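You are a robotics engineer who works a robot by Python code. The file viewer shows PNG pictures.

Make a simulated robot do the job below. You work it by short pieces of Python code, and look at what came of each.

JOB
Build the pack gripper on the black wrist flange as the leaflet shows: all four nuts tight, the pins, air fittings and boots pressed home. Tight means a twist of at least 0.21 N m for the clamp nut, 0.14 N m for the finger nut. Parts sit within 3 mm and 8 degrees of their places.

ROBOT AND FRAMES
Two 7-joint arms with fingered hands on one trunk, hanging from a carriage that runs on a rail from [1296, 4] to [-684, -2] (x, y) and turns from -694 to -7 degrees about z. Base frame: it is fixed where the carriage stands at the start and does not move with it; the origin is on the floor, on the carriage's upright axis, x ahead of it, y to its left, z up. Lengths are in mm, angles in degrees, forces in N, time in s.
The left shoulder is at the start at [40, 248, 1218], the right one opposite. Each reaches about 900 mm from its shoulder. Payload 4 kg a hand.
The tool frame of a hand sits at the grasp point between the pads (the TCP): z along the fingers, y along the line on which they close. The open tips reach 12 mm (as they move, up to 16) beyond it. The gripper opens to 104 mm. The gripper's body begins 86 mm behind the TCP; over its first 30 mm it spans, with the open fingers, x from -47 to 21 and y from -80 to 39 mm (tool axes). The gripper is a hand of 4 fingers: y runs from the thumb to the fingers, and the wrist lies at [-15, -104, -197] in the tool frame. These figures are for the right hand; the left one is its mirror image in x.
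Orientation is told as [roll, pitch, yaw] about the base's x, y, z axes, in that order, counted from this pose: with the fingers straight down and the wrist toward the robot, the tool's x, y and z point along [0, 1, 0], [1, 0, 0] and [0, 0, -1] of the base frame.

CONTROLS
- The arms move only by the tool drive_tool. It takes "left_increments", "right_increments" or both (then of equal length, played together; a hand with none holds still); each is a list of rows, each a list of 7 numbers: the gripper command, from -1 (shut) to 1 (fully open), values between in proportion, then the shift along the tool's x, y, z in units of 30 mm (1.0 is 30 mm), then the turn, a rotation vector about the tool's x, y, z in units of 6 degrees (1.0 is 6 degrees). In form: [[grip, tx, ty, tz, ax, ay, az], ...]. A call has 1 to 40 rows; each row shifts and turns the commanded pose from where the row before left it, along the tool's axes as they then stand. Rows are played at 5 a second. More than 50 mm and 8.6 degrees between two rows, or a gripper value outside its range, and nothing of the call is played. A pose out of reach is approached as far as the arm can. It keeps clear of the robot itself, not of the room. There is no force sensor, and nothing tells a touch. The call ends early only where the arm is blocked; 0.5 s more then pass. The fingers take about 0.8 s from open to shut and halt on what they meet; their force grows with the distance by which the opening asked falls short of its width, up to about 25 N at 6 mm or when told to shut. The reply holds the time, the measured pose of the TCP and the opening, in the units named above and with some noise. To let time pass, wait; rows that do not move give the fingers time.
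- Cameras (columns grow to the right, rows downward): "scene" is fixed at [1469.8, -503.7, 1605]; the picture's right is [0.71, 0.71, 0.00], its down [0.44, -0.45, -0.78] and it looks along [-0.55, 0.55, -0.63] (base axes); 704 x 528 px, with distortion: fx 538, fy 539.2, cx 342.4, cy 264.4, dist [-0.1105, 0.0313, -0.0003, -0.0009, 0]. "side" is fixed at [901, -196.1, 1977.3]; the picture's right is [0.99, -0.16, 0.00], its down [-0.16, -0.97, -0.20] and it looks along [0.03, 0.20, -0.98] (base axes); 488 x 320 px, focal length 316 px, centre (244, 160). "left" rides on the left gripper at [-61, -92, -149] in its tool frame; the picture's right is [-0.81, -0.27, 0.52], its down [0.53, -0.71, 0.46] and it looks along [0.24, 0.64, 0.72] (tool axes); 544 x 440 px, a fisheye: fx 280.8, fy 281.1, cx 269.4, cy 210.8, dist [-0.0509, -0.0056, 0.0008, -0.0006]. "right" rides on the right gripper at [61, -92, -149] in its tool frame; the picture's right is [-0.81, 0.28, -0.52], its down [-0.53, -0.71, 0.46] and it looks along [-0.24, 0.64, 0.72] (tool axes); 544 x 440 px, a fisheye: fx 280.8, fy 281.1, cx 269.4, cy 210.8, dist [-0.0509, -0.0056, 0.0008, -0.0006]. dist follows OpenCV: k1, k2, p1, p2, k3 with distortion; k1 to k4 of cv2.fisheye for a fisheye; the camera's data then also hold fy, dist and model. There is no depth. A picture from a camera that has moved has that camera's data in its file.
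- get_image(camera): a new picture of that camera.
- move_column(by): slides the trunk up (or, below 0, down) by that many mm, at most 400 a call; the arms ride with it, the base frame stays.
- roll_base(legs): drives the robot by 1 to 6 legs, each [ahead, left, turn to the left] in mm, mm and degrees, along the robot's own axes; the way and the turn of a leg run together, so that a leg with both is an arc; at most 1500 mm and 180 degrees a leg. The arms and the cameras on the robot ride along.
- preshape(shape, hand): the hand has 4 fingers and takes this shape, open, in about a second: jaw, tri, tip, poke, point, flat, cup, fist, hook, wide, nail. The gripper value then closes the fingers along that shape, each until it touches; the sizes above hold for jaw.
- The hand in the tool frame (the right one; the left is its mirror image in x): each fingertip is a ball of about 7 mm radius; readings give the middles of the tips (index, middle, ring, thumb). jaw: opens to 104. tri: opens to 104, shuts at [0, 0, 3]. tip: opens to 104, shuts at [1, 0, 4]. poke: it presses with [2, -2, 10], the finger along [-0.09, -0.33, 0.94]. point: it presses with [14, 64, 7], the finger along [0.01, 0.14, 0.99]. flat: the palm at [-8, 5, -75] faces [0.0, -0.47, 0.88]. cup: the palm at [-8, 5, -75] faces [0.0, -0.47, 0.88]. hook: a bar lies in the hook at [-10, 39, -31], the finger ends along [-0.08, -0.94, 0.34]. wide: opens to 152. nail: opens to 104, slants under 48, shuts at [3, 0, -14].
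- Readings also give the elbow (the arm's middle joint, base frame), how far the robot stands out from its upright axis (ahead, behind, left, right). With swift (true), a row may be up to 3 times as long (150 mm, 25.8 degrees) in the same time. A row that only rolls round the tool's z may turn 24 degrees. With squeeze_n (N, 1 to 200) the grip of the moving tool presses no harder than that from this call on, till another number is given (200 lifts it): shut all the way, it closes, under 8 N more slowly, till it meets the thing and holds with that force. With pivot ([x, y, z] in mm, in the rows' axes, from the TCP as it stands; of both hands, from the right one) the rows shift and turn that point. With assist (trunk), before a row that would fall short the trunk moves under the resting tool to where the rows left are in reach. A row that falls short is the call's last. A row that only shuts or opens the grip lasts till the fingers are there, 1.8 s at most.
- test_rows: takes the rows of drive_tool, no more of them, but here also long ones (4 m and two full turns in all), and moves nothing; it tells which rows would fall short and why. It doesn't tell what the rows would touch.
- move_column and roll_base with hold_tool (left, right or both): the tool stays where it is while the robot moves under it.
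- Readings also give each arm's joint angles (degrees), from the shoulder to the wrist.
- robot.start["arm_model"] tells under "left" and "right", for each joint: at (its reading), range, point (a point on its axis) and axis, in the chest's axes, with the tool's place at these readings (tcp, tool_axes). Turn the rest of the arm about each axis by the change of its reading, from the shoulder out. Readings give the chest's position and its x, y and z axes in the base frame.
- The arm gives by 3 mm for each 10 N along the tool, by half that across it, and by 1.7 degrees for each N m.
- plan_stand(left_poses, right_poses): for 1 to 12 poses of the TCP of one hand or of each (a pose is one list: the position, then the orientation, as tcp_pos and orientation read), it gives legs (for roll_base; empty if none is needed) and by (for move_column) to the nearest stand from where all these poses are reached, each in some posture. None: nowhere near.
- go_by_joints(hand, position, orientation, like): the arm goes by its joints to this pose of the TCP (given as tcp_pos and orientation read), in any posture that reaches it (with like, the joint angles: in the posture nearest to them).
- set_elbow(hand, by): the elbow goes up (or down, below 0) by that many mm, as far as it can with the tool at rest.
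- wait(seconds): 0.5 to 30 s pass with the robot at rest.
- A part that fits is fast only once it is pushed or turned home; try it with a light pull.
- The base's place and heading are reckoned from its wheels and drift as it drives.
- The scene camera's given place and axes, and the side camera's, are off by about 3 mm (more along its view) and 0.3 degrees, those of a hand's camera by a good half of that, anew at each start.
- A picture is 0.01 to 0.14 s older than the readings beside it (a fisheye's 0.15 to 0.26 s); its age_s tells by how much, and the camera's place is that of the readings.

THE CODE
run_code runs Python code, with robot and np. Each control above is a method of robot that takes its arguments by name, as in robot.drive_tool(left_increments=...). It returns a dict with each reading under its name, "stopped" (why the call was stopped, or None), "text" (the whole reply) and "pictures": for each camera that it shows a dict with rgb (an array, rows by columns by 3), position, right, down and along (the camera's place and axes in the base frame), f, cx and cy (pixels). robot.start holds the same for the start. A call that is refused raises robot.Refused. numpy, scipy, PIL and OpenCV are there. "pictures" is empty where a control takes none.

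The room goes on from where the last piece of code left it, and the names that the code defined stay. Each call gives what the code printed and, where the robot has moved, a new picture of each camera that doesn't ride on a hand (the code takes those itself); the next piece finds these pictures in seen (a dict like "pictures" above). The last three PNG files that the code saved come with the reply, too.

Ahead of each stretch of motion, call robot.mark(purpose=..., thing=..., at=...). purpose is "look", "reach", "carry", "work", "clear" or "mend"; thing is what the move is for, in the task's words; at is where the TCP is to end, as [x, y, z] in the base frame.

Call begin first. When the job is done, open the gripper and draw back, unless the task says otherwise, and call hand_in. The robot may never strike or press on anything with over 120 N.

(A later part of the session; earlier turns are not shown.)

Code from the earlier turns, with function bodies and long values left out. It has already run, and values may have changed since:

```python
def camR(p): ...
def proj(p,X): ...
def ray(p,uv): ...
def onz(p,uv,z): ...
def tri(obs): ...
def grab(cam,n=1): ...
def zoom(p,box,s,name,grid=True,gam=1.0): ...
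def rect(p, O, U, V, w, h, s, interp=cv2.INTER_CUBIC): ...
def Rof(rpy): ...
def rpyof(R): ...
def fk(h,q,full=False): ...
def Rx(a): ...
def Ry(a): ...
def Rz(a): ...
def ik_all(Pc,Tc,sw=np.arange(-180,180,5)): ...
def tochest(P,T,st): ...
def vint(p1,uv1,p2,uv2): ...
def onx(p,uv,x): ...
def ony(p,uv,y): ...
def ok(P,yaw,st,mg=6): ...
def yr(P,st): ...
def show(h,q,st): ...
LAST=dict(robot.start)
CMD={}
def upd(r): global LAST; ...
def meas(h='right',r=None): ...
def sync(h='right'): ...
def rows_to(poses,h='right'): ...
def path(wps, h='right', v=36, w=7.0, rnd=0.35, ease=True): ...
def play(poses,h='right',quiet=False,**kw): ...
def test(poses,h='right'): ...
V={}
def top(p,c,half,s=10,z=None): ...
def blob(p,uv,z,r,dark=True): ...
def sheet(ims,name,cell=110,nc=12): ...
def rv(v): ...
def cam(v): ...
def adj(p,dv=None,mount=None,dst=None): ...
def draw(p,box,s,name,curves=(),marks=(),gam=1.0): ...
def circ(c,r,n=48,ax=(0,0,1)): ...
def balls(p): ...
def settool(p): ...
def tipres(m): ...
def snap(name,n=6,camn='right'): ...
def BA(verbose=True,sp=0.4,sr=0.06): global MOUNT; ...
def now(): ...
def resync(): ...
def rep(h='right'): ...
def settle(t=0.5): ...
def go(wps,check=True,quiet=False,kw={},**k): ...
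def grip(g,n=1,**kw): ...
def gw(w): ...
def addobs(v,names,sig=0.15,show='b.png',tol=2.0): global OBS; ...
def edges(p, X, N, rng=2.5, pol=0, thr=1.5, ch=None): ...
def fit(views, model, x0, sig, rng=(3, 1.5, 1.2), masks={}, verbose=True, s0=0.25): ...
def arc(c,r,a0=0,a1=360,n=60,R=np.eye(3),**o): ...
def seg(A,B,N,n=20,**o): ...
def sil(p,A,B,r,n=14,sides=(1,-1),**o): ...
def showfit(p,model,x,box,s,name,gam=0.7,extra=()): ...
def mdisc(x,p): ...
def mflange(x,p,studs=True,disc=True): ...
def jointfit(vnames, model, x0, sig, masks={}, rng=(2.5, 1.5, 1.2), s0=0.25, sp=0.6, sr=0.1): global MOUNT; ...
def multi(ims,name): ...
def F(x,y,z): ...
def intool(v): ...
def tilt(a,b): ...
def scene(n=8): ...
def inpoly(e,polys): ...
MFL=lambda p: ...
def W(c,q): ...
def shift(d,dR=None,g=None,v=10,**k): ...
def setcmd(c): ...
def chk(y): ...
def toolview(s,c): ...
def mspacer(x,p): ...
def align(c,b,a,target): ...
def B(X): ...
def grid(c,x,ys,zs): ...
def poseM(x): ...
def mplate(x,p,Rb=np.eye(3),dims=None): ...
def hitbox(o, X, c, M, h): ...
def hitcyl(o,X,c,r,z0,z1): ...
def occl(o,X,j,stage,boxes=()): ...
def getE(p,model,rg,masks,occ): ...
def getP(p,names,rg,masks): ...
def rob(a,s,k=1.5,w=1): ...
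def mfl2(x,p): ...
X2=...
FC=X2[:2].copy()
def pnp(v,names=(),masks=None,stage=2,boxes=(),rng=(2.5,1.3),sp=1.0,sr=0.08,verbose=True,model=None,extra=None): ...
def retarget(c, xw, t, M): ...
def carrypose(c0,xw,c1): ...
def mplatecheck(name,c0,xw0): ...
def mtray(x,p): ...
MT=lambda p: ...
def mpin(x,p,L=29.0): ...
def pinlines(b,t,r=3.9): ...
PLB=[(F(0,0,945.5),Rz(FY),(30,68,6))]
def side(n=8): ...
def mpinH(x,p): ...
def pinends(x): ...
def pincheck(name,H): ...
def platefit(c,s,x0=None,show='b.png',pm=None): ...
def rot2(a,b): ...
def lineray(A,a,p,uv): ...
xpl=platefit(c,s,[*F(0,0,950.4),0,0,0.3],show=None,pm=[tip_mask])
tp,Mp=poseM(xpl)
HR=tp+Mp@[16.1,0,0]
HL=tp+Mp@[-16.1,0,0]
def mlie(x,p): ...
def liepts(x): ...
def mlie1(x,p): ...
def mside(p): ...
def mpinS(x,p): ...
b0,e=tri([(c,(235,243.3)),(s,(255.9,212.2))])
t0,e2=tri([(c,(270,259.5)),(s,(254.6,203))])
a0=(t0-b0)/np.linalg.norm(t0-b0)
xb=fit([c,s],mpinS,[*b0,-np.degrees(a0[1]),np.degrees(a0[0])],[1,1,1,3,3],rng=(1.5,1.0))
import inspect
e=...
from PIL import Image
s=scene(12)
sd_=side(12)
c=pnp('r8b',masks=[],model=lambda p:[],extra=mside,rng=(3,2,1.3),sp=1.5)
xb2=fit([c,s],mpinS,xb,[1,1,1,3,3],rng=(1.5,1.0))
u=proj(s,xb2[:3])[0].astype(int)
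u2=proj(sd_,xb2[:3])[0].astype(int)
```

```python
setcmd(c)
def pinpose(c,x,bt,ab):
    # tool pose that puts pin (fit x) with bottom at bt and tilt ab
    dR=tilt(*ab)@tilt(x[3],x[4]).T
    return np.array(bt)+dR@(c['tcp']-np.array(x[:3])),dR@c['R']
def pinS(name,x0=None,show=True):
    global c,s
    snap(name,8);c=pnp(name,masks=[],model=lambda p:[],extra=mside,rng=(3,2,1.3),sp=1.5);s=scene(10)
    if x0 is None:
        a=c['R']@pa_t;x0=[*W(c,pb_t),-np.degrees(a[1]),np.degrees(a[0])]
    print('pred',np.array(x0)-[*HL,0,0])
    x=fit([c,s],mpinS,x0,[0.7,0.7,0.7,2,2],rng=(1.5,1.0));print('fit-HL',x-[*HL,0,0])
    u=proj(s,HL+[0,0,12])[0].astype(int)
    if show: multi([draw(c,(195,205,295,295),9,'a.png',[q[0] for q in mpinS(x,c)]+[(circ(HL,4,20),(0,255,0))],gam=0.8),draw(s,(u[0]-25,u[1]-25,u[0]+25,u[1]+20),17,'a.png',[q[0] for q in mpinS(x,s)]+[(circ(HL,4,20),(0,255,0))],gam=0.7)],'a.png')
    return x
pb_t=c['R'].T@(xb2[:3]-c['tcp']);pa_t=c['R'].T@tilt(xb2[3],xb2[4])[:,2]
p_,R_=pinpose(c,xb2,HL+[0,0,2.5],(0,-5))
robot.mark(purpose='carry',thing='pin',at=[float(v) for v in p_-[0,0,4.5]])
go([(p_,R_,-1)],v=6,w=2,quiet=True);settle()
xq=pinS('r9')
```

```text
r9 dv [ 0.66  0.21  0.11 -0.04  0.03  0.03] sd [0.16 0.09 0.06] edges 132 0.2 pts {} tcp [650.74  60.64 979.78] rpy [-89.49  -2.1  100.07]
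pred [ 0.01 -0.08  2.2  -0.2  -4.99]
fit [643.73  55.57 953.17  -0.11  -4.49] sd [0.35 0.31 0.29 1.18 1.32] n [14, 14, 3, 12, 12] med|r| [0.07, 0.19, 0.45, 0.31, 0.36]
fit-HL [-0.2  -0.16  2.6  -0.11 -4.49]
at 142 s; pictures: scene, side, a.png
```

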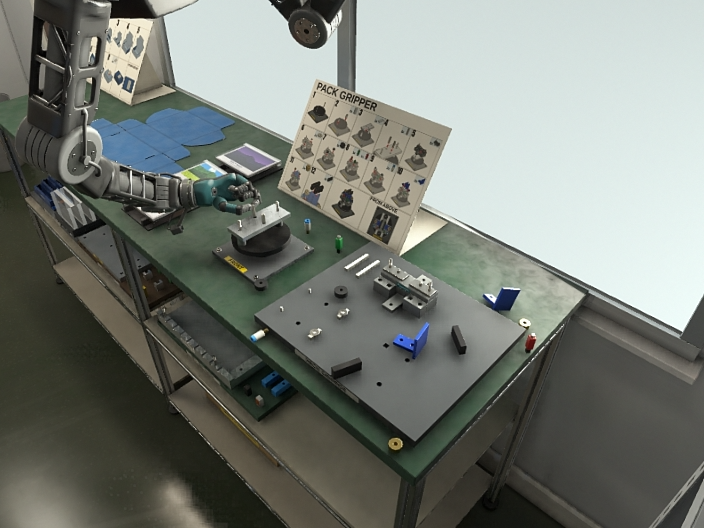

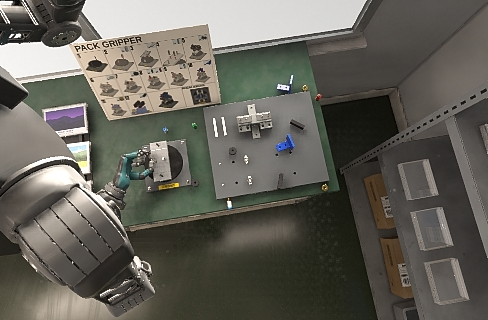

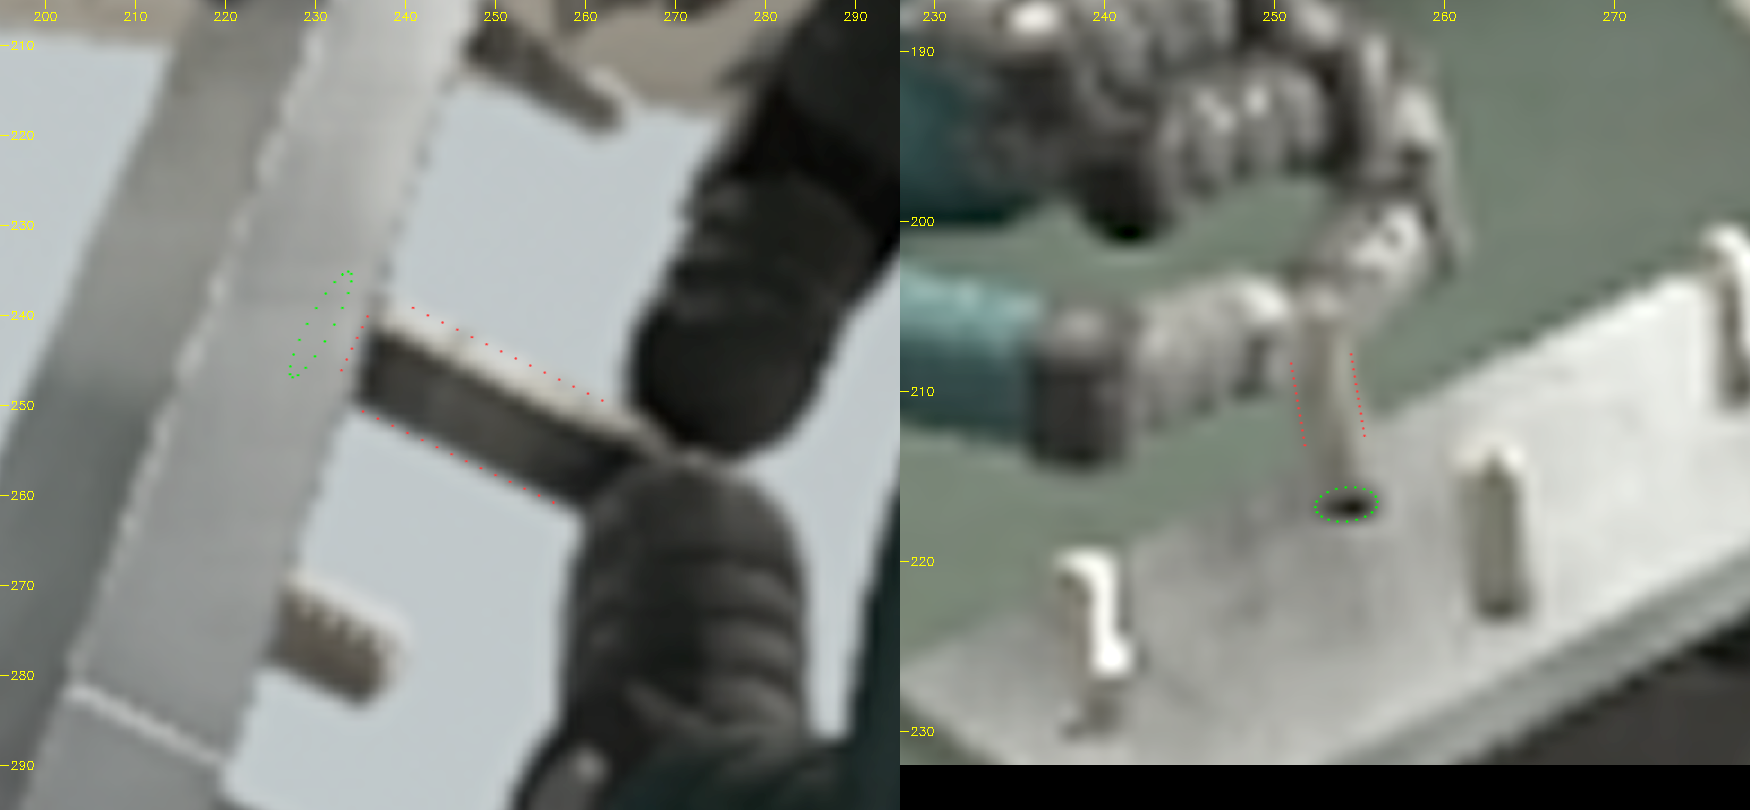

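```python
shift([0.15,0.1,-4.8],v=3);settle()
xq=pinS('r10');print(LAST['right_fingertips'],LAST['right_grip_width'])
```

```text
r10 dv [-0.42  0.67  0.55  0.07  0.08 -0.  ] sd [0.16 0.09 0.07] edges 126 0.23 pts {} tcp [650.57  60.35 975.72] rpy [-89.47  -2.16 100.07]
pred [-0.18 -0.35 -1.85 -0.16 -4.95]
fit [643.94  55.24 948.74  -0.17  -4.63] sd [0.35 0.31 0.7  1.25 1.38] n [12, 12, 0, 8, 11] med|r| [0.06, 0.11, None, 0.15, 0.1]
fit-HL [ 0.01 -0.5  -1.83 -0.17 -4.63]
[[3.3, 6.1, -13.6], [-8.7, -3.5, -57.5], [-25.5, -4.9, -63.3], [2.3, -11.2, -15.0]] 1.6
at 143 s; pictures: scene, side, a.png
```

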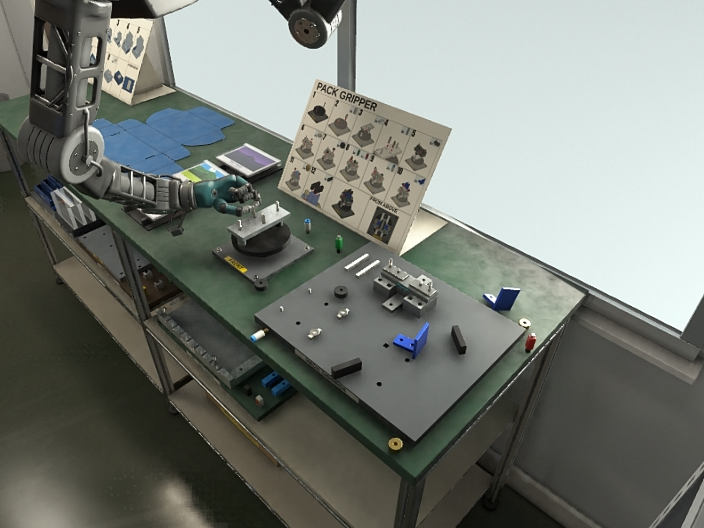

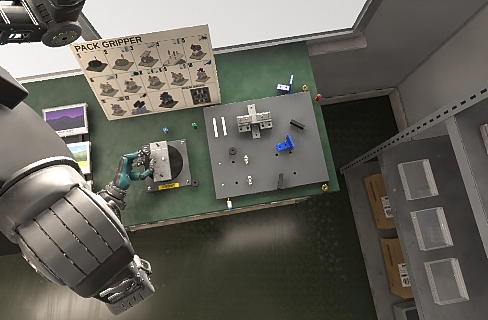

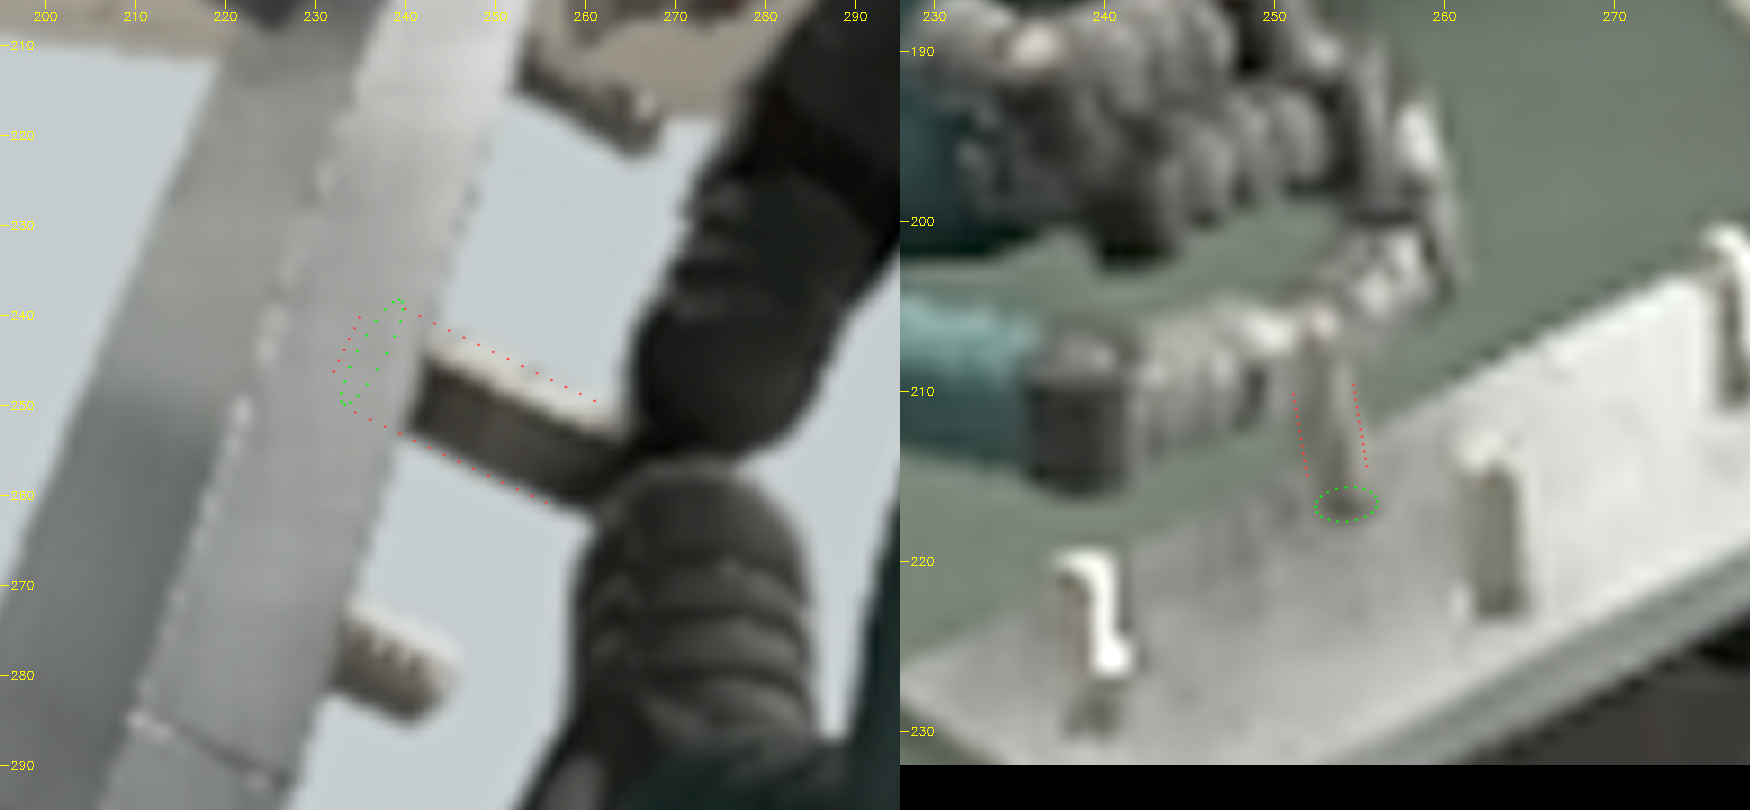

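```python
setcmd(c)
robot.mark(purpose='work',thing='pin',at=[648.0,60.5,967.0])
p_,R_=pinpose(c,xq,HL+[-1.3,-0.2,-3.4],(0,-7.5))
a_=tilt(0,-7.9)[:,2]
go([(p_,R_,-1),(p_-3.5*a_,R_,-1)],v=2.5,w=2,quiet=True,kw=dict(squeeze_n=7));settle()
snap('r11',8);s=scene(10);rep()
u=proj(s,HL+[0,0,12])[0].astype(int)
multi([zoom(V['r11'],(165,165,305,345),5,'a.png',gam=0.8),draw(s,(u[0]-25,u[1]-25,u[0]+25,u[1]+20),17,'a.png',[(circ(HL,4,20),(0,255,0))],gam=0.7)],'a.png')
```

```text
t 145.0 tcp [647.79  58.92 971.18] rpy [-92.32  -1.96 100.16] err [-0.58 -1.65  0.18] [ 0.14  0.03 -0.01] w 1.0 q [-19.8, 12.8, -73.5, 63.5, -121.5, -83.3, 43.5] Lelb [519.7, 366.5, 1286.5] chest z 1540.4
  tips [[4.5, 5.6, -14.0], [-8.0, -2.1, -58.1], [-25.5, -3.6, -65.1], [2.3, -11.2, -15.0]]
at 145 s; pictures: scene, side, a.png
```

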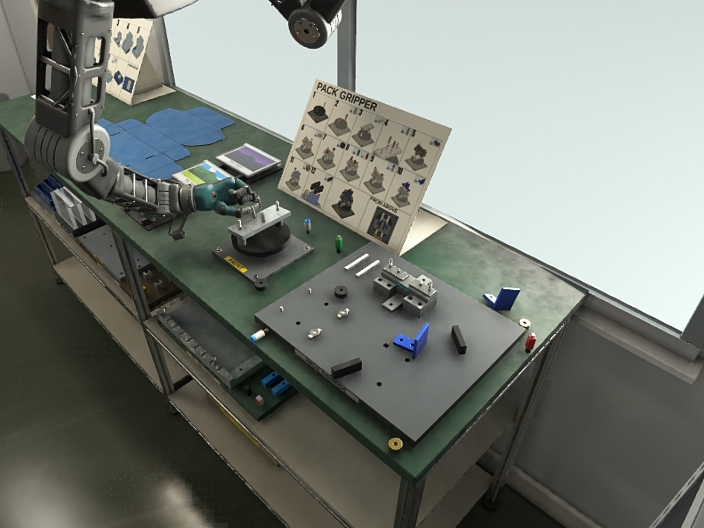

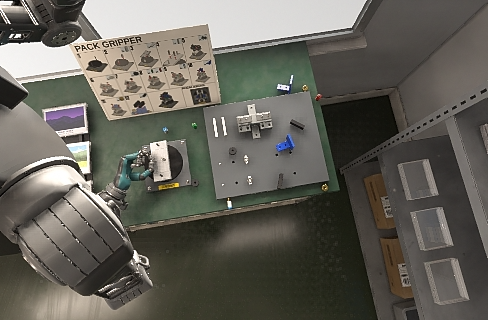

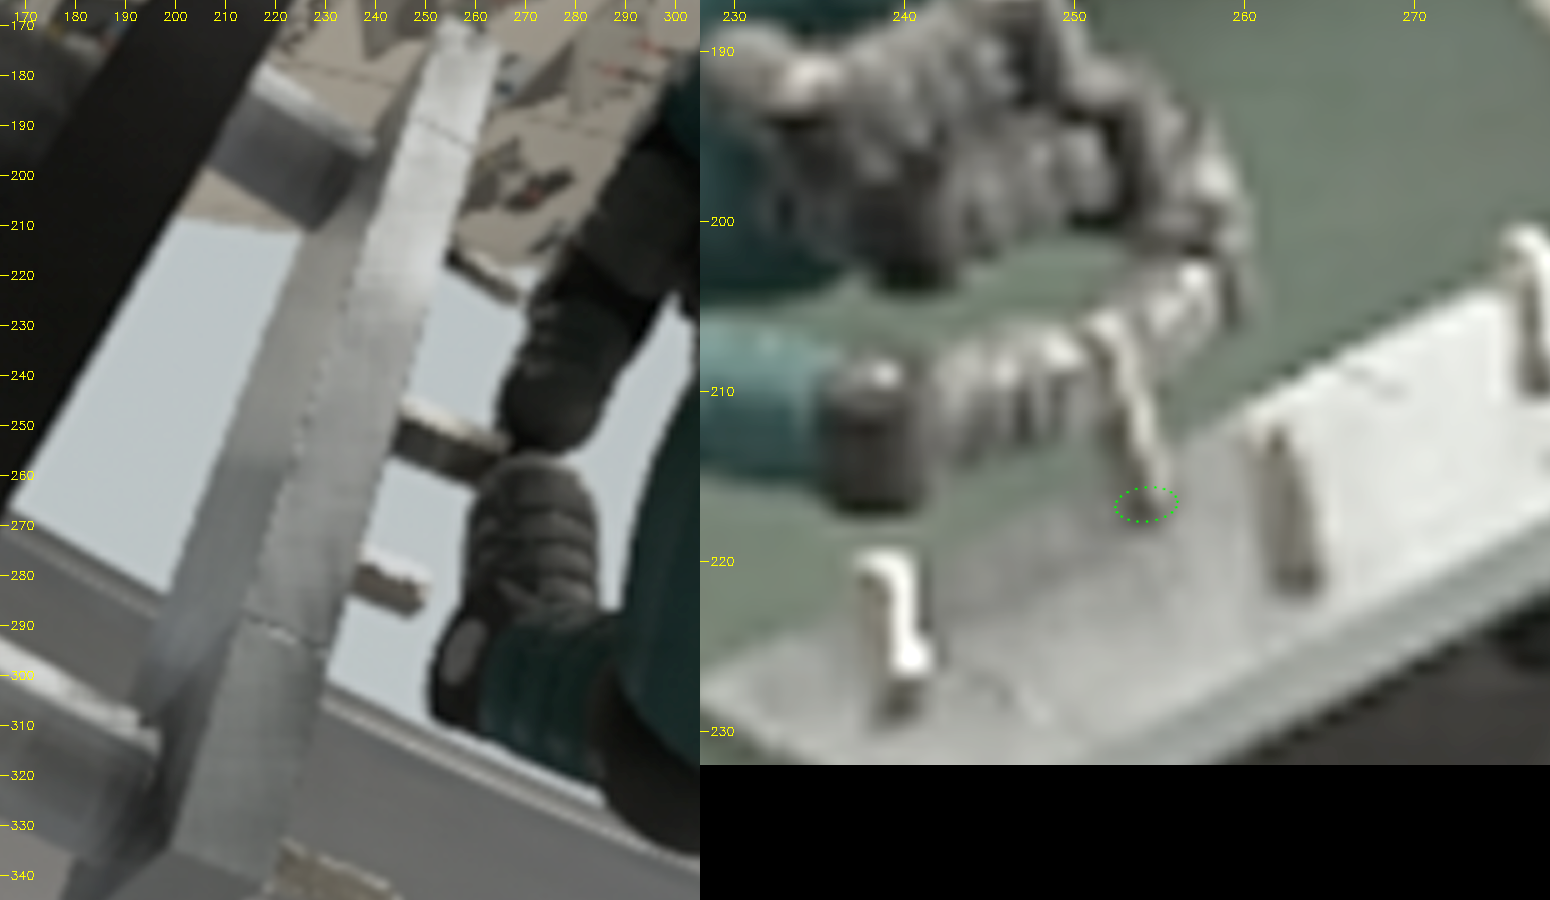

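```python
def mside2(p): return mfl2(X2,p)[-8:-4]+sil(p,F(0,-52.05,962),F(0,-52.05,973),2.85,10,pol=-1)+sil(p,F(0,-52.05,916),F(0,-52.05,937),9.1,10,thr=6)+sil(p,F(0,52.05,916),F(0,52.05,936),9.1,10,thr=6)
c=pnp('r11',masks=[],model=lambda p:[],extra=mside2,rng=(3,2,1.3),sp=1.5)
def tipped(x):
    piv=np.array([FC[0]+(-9 if x[0]<0 else 9),FC[1],940.5]);M=Ry(x[0]);return lambda X:piv+M@(np.array(X)-piv)+[x[1],0,0],M
def mtip(x,p):
    T,M=tipped(x);L=lambda a:T(tp+Mp@np.array(a,float))
    out=sil(p,T(HR+[0,0,10]),T(HR+[0,0,19]),3.85,10,pol=1 if 'tcp' in p else 0)
    if 'tcp' in p: out+=[seg(L([-28,-60,0]),L([-28,20,0]),M@[0,0,1],30,pol=1,thr=4),seg(L([-26,-66,0]),L([24,-66,0]),M@[0,0,1],16,thr=5),seg(L([28,-30,-10]),L([28,35,-10]),M@[0,0,-1],30,pol=1,thr=4)]
    else: out+=[seg(L([28,-60,0]),L([28,60,0]),M@[1,0,0],30,pol=-1,thr=3),seg(L([-28,20,0]),L([-28,60,0]),M@[-1,0,0],15,pol=-1,thr=3)]
    return out
xt=fit([c,s],mtip,[-7,0],[4,1],rng=(3,2,1.2))
T,M=tipped(xt);H=T(HL);print(H)
def mpinT(x,p):
    t=np.array(x[:3]);M=tilt(x[3],x[4]);a=M[:,2]
    if 'tcp' in p:
        S_=sil(p,t+5*a,t+14*a,3.85,12,pol=1);S_.sort(key=lambda q:-proj(p,q[0])[:,1].mean());S_[1][2].clear();S_[1][2].update(ch=(-1,0,1),thr=4);return S_
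    return sil(p,t+6*a,t+17*a,3.85,12,ch=(-1,1,0),thr=1.5)
xq2=fit([c,s],mpinT,[*H,0,-9],[0.4,0.4,0.01,4,5],rng=(1.5,1.0))
print('pred from hand',W(c,pb_t)-H,c['R']@pa_t)
multi([draw(c,(165,165,305,345),5,'a.png',[q[0] for q in mtip(xt,c)+mpinT(xq2,c)+mside2(c)],gam=0.8),draw(s,(u[0]-25,u[1]-25,u[0]+25,u[1]+20),17,'a.png',[q[0] for q in mtip(xt,s)+mpinT(xq2,s)]+[(circ(H+tilt(xq2[3],xq2[4])[:,2]*h,2.6,12),(0,255,0)) for h in (28,)],gam=0.7)],'a.png')
```

```text
r11 dv [0.25 1.39 0.95 0.05 0.05 0.01] sd [0.27 0.17 0.15] edges 100 0.17 pts {} tcp [648.04  60.31 972.13] rpy [-92.28  -2.02 100.17]
fit [-6.74  0.87] sd [0.11 0.13] n [8, 1, 19, 16, 24, 10, 8, 30, 15] med|r| [0.23, 0.8, 0.14, 0.12, 0.09, 0.31, 0.06, 0.16, 0.06]
[643.67  55.74 949.61]
fit [643.73  55.6  949.61  -0.68  -9.26] sd [0.31 0.28 0.01 1.65 1.9 ] n [12, 10, 12, 10] med|r| [0.06, 0.14, 0.36, 0.16]
pred from hand [-1.13 -0.22 -4.81] [-0.13 -0.    0.99]
at 145 s; pictures: a.png
```

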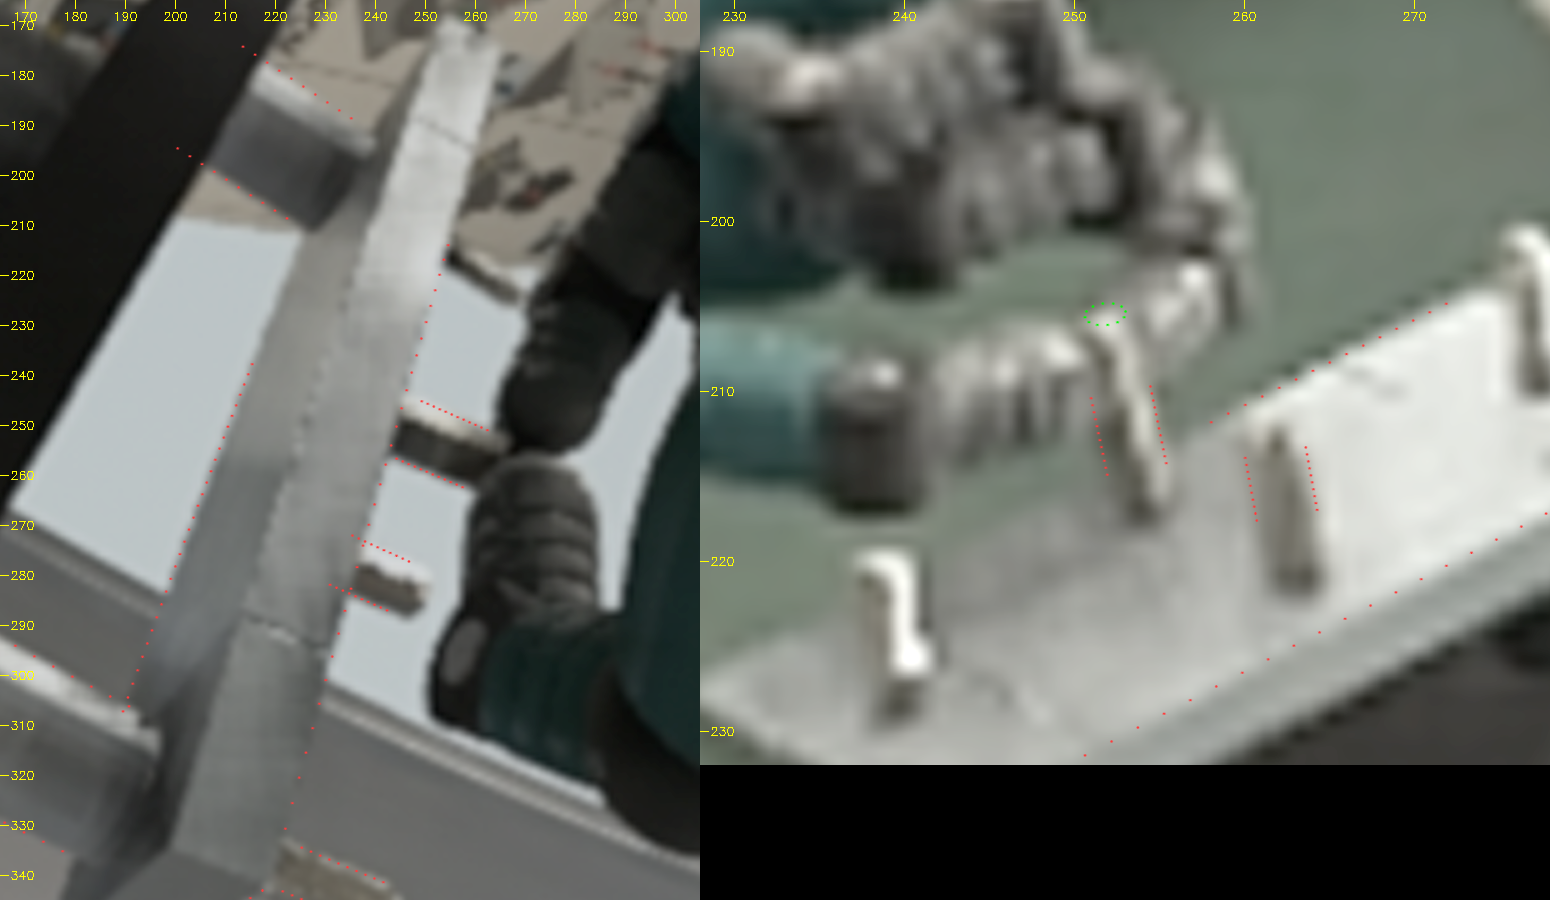

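```python
pin_pt=np.array([3,-3.4,-9.5]);pw=W(c,pin_pt);print('pinch',pw-H, np.linalg.norm(pw-H))
# move from the commanded pose by the wanted true displacement, plus the elastic give
dR=tilt(0.3,7.5)
d=np.linalg.norm(pw-H);pt=HL+[0,0,d]
R_=dR@c['R'];p_=pt-R_@pin_pt
give=c['tcp']-CMD['right'][0];print('give',give,'true move',p_-c['tcp'])
go([(p_+[0,0,0.1],dR@CMD['right'][1],-1)],v=3,w=3,quiet=True,kw=dict(squeeze_n=4));settle()
snap('r12',8);s=scene(10);c=pnp('r12',masks=[],model=lambda p:[],extra=mside2,rng=(3,2,1.3),sp=1.5)
xt=fit([c,s],mtip,[-0.5,0],[4,1],rng=(3,2,1.2));T,M=tipped(xt);H=T(HL)
xq2=fit([c,s],mpinT,[*H,0,-1],[0.4,0.4,0.01,4,5],rng=(1.5,1.0));print('pinch',W(c,pin_pt)-HL)
multi([draw(c,(165,165,305,345),5,'a.png',[q[0] for q in mtip(xt,c)+mpinT(xq2,c)+mside2(c)],gam=0.8),draw(s,(u[0]-25,u[1]-25,u[0]+25,u[1]+20),17,'a.png',[q[0] for q in mtip(xt,s)+mpinT(xq2,s)]+[(circ(H+tilt(xq2[3],xq2[4])[:,2]*h,2.6,12),(0,255,0)) for h in (28,)],gam=0.7)],'a.png')
```

```text
pinch [-4.27 -0.31 19.03] 19.501850613653065
give [-0.33 -0.26  1.13] true move [4.91 0.3  0.3 ]
r12 dv [0.43 0.36 1.36 0.09 0.05 0.  ] sd [0.22 0.15 0.18] edges 103 0.15 pts {} tcp [652.78  60.16 972.23] rpy [-84.87  -3.46  99.9 ]
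fit [-0.19  1.17] sd [0.12 0.16] n [8, 1, 16, 16, 20, 10, 10, 30, 15] med|r| [0.09, 1.0, 0.22, 0.12, 0.11, 0.18, 0.1, 0.12, 0.07]
fit [644.95  55.56 950.55   1.95  -2.43] sd [0.32 0.29 0.01 1.76 2.03] n [12, 12, 10, 9] med|r| [0.11, 0.16, 0.41, 0.74]
pinch [-0.17 -0.46 19.32]
at 147 s; pictures: scene, side, a.png
```

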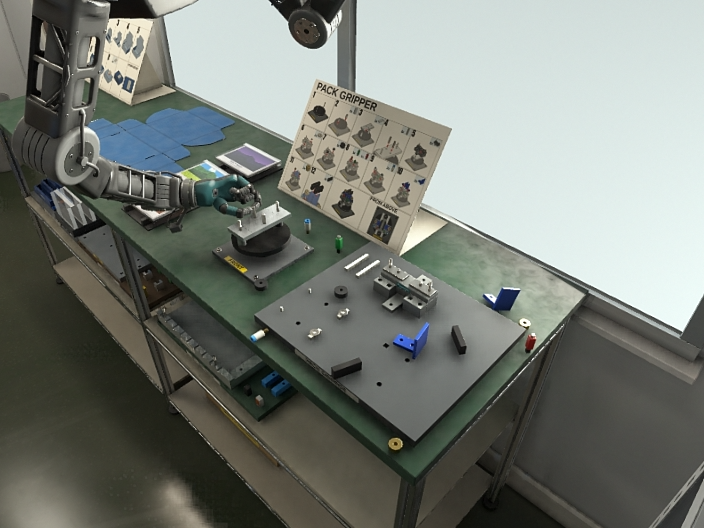

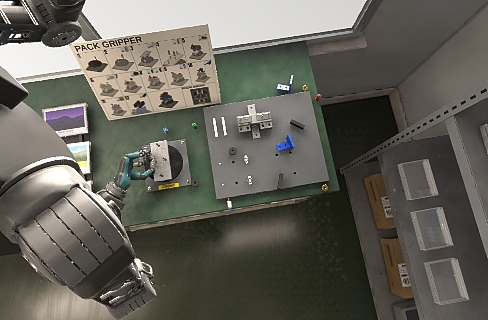

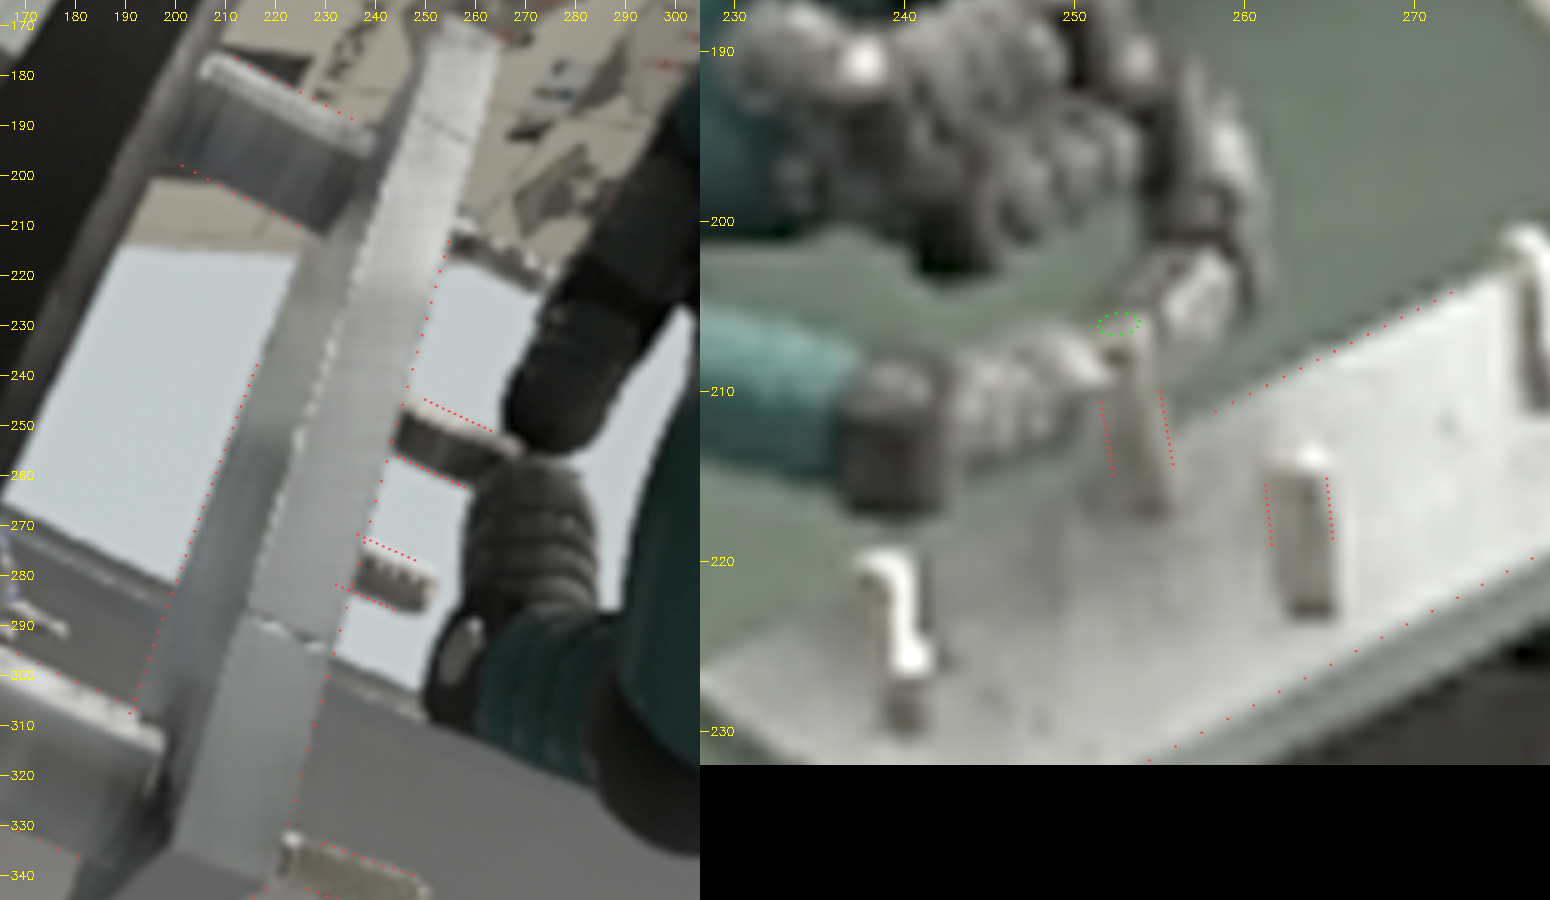

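```python
setcmd(c);p0,R0,_=CMD['right']
Rv=Rof([0,0,90])
robot.mark(purpose='clear',thing='pin',at=[float(p0[0]),float(p0[1]),float(p0[2]+25)])
play([(p0,R0,gw(10)),(p0,R0,gw(22)),(p0+[0,0,3],R0,gw(26)),(p0+[-1,0,12],R0,gw(26))],quiet=True)
robot.mark(purpose='reach',thing='pin',at=[646.,57.,1010.])
go([(p0+[-3,0,30],R0@Ry(8),gw(26)),(np.array([644.,57,1012]),Rv,gw(26))],v=18,w=8,quiet=True)
upd(robot.preshape(shape='poke',hand='right'));CMD['right'][2]=1.0
settle();rep()
snap('k1',8);s=scene(10)
Image.fromarray(V['k1']['rgb']).resize((1088,880),Image.LANCZOS).save('a.png')
zoom(s,(u[0]-35,u[1]-45,u[0]+35,u[1]+25),12,'b.png',gam=0.7);
```

```text
t 153.5 tcp [ 643.65   56.25 1013.03] rpy [-0.21 -0.01 89.93] err [-0.35 -0.75  1.03] [ 0.01 -0.21 -0.07] w 0.0 q [-21.2, 43.3, -57.1, 127.8, -9.4, -44.9, 19.4] Lelb [518.2, 365.7, 1287.1] chest z 1540.3
  tips [[2.4, 0.4, 3.1], [-9.1, -2.8, -46.3], [-24.9, -7.0, -55.0], [6.0, -2.8, -41.1]]
at 154 s; pictures: scene, side, a.png, b.png
```

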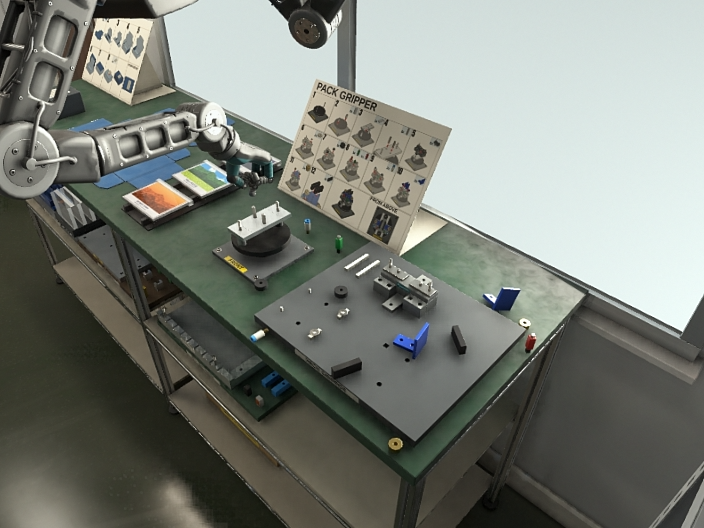

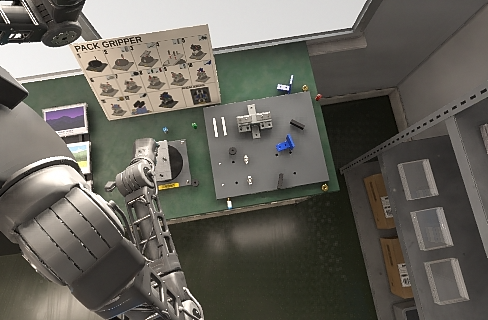

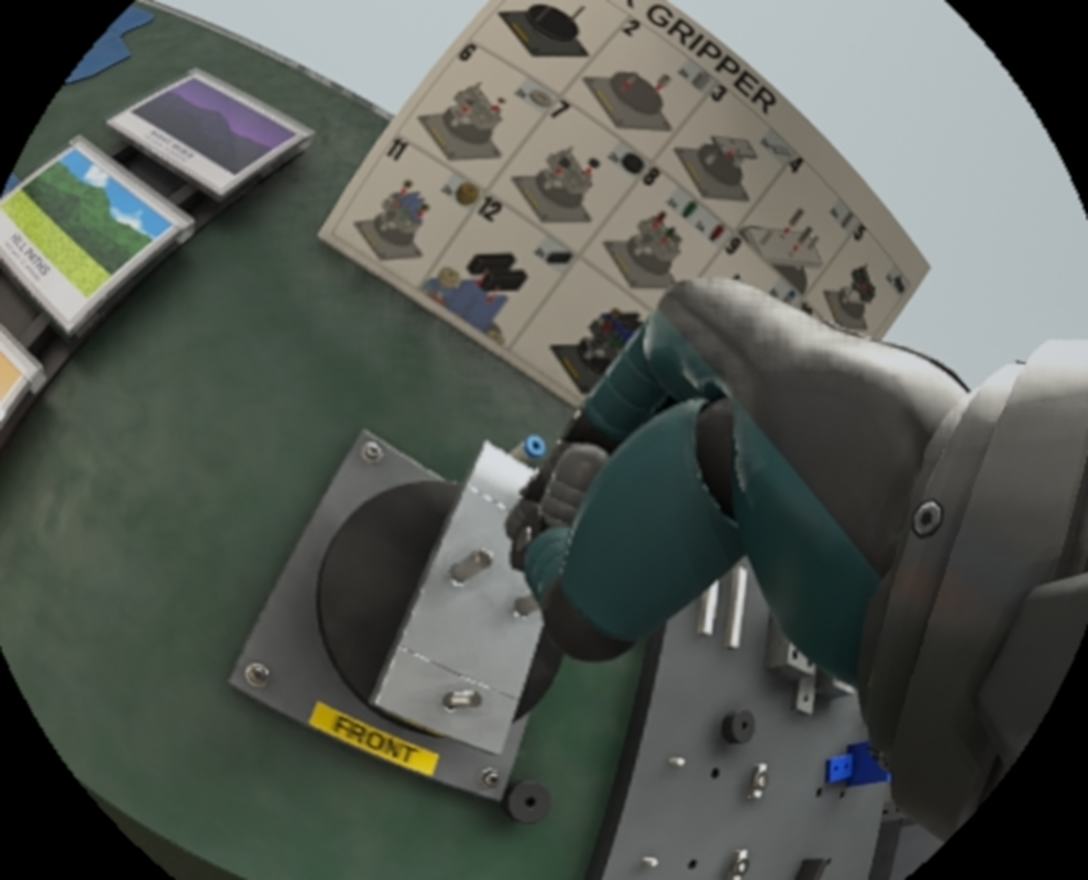

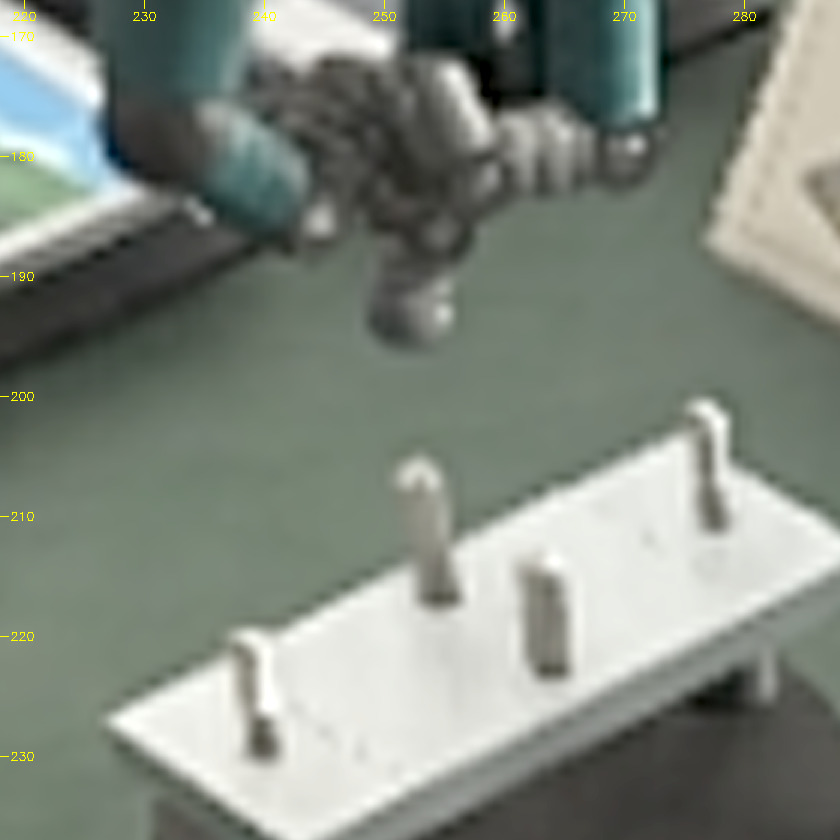

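```python
poke_mask=[(544,150),(480,150),(345,135),(322,145),(285,200),(250,250),(250,275),(262,292),(275,325),(300,335),(330,320),(345,305),(380,295),(430,345),(435,400),(544,440)]
def PN(name,masks,names=('hole1','hole2','nut1','nut2'),**k): return pnp(name,list(names),masks=masks,boxes=PLB,**k)
c=PN('k1',[poke_mask])
xp2=fit([c,s],mplate,xpl,[1,1,1,1,4,1],masks={0:[poke_mask]},rng=(3,2,1.2))
def mpinU(x,p):
    # standing pin: base point, tilt, height
    t=np.array(x[:3]);M=tilt(x[3],x[4]);a=M[:,2];top_=t+x[5]*a
    v=M.T@(p['position']-top_);az=np.degrees(np.arctan2(v[1],v[0]))
    return sil(p,t+3*a,t+(x[5]-4)*a,3.85,14,thr=3)+[arc(top_-0.6*a,3.0,az+110,az+250,12,M,pol=0,thr=5)]
t_,M_=poseM(xp2);HL2=t_+M_@[-16,0,0];HR2=t_+M_@[16,0,0];print(HL2,HR2)
xl=fit([c,s],mpinU,[*HL2,0,0,27.5],[0.3,0.3,0.01,4,4,2],rng=(2,1.2));xr=fit([c,s],mpinU,[*HR2,0,0,22],[0.3,0.3,0.01,1,1,2],rng=(2,1.2),masks={0:[poke_mask]})
ft=W(c,LAST['right_fingertips'][0]);print('fingertip',ft,'pin top',xl[:3]+xl[5]*tilt(xl[3],xl[4])[:,2])
multi([draw(c,(205,235,285,315),10,'a.png',[q[0] for q in mpinU(xl,c)+mpinU(xr,c)]+balls(c,[ft],7) if False else [q[0] for q in mpinU(xl,c)+mpinU(xr,c)],marks=[ft],gam=0.8),draw(s,(235,183,280,228),17,'a.png',[q[0] for q in mpinU(xl,s)+mpinU(xr,s)],marks=[ft],gam=0.7)],'a.png')
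```

```text
k1 dv [ 0.28  1.11 -1.43 -0.01  0.01  0.01] sd [0.14 0.18 0.2 ] edges 204 0.14 pts {'hole1': (0.1, -0.1), 'hole2': (-0.0, -0.1), 'nut1': (0.1, -0.1), 'nut2': (-0.0, 0.1)} tcp [ 643.93   57.35 1011.6 ] rpy [-0.19  0.   89.94]
fit [661.16  55.97 950.59  -0.05   0.16   0.26] sd [0.07 0.09 0.11 0.13 0.26 0.1 ] n [15, 18, 8, 40, 0, 12, 13, 12, 20, 40, 18, 37, 12, 13, 15, 16] med|r| [0.14, 0.2, 0.17, 0.12, None, 0.32, 0.37, 0.21, 0.08, 0.07, 0.08, 0.08, 0.24, 0.18, 0.16, 0.11]
[645.16  55.9  950.64] [677.16  56.04 950.55]
fit [645.07  55.92 950.64   0.63  -2.06  27.96] sd [0.2  0.24 0.01 1.03 0.75 0.42] n [14, 14, 1, 14, 12, 12] med|r| [0.07, 0.13, 0.01, 0.19, 0.25, 0.11]
fit [677.18  55.98 950.55   0.03   0.07  19.85] sd [0.18 0.17 0.01 0.89 0.92 0.53] n [6, 6, 0, 14, 14, 12] med|r| [0.2, 0.15, None, 0.12, 0.09, 0.14]
fingertip [ 641.54   57.75 1008.5 ] pin top [644.07  55.62 978.58]
at 154 s; pictures: a.png
```

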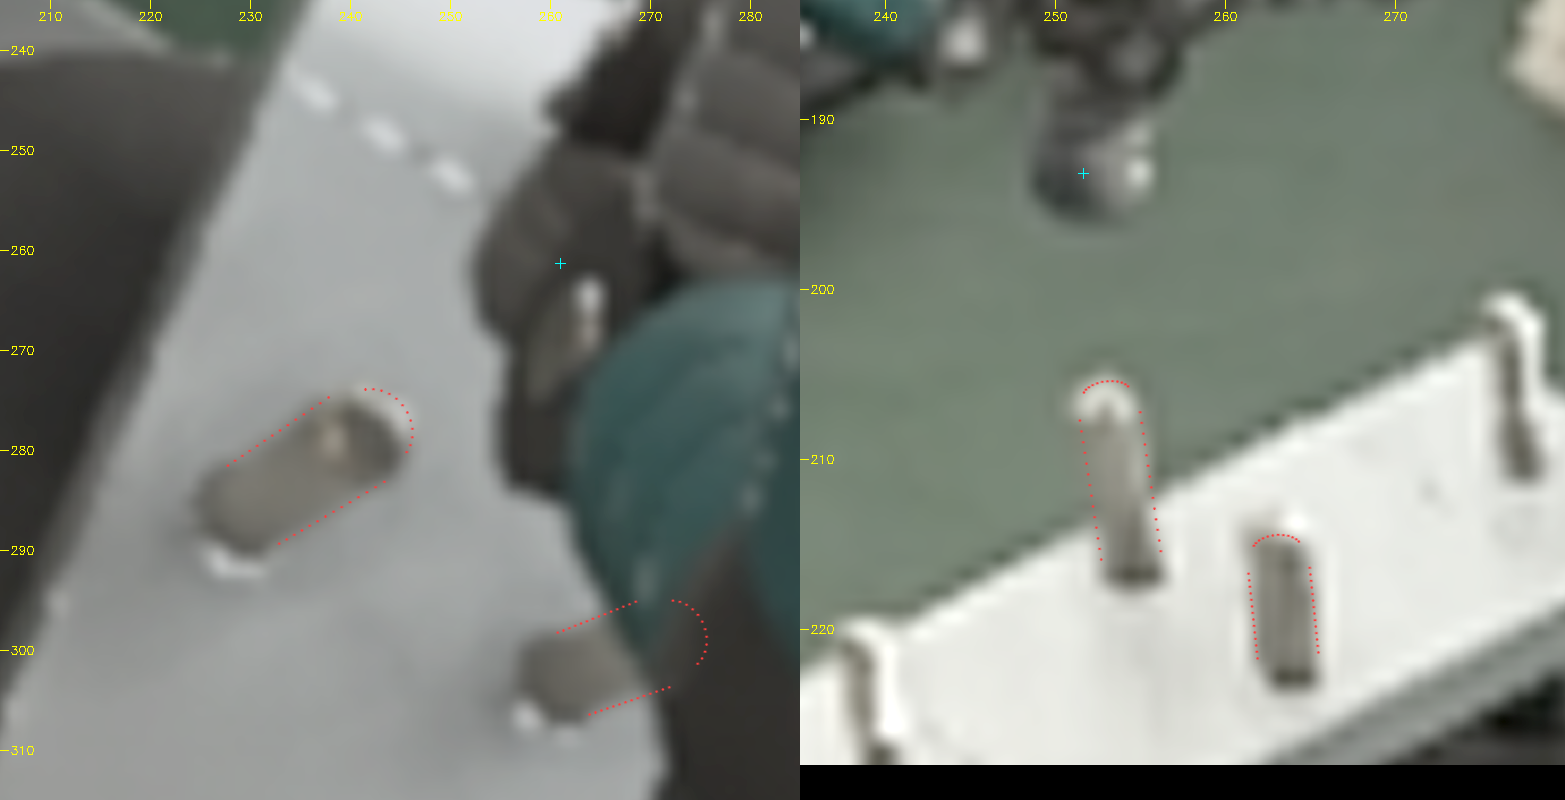

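```python
HL,HR=HL2,HR2;xpl=xp2;tp,Mp=poseM(xpl)
setcmd(c);Rv=Rof([0,0,90]);tipo=Rv@np.array([2.0,0.9,3.1])
top_=xl[:3]+xl[5]*tilt(xl[3],xl[4])[:,2]
pc=top_+[0,0,6]-tipo;print(pc)
robot.mark(purpose='work',thing='pin',at=[float(v) for v in pc+[-4.5,0,-8]])
go([(pc+[0,0,6],Rv,1)],v=10,quiet=True)
a_=tilt(0,-7.3)[:,2]
pA=pc+[-3.6,-0.4,-2.3];pB=pA-6*a_+[0,-1.4,0]
play([(pc+[0,0,2],Rv,1),(pc+[0,0,-0.3],Rv,1),((pc+pA)/2+[0,0,-0.2],Rv,1),(pA,Rv,1),((pA*2+pB)/3,Rv,1),((pA+2*pB)/3,Rv,1),(pB,Rv,1)],quiet=True);settle()
def presslook(name,H,side=-1):
    global c,s,xt
    snap(name,8);s=scene(10);c=PN(name,[poke_mask]);ft=W(c,LAST['right_fingertips'][0]);print('tip',LAST['right_fingertips'][0],'world',ft,'give',c['tcp']-CMD['right'][0])
    def mt(x,p):
        T,M=tipped(x);L=lambda a:T(tp+Mp@np.array(a,float))
        return [seg(L([28,-60,0]),L([28,60,0]),M@[1,0,0],30,pol=-1,thr=3),seg(L([-28,-60,0]),L([-28,60,0]),M@[-1,0,0],30,pol=-1,thr=3),seg(L([-26,-66,0]),L([26,-66,0]),M@[0,-1,0],20,pol=-1,thr=3),seg(L([-26,66,0]),L([26,66,0]),M@[0,1,0],20,pol=-1,thr=3)]
    xt=fit([c,s],mt,[6.5*side,0],[5,1],rng=(4,2,1.2),masks={0:[poke_mask]});T,M=tipped(xt);print('tip in plate frame',M.T@(ft-T(H)))
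    multi([draw(c,(205,205,305,315),7.5,'a.png',[q[0] for q in mt(xt,c)]+[(circ(T(H),4,20),(0,255,0))],marks=[ft],gam=0.8),draw(s,(235,190,280,235),17,'a.png',[q[0] for q in mt(xt,s)]+[(circ(T(H),4,20),(0,255,0))],marks=[ft],gam=0.7)],'a.png')
presslook('k2',HL)
```

```text
[646.07  54.72 987.68]
k2 dv [ 0.19  1.16 -0.89 -0.01  0.08  0.04] sd [0.11 0.14 0.2 ] edges 199 0.14 pts {'hole1': (0.0, -0.2), 'hole2': (-0.1, -0.1), 'nut1': (0.2, -0.1), 'nut2': (-0.1, 0.0)} tcp [642.44  55.56 983.14] rpy [ 0.39 -0.4  89.88]
tip [2.7, -2.4, 1.1] world [639.73  53.17 982.04] give [-0.79  2.64  3.71]
fit [-7.92 -0.02] sd [0.29 0.12] n [8, 25, 19, 6, 30, 28, 20, 18] med|r| [0.41, 0.35, 0.46, 0.26, 0.09, 0.04, 0.11, 0.11]
tip in plate frame [ 0.43 -2.73 32.62]
at 157 s; pictures: scene, side, a.png
```

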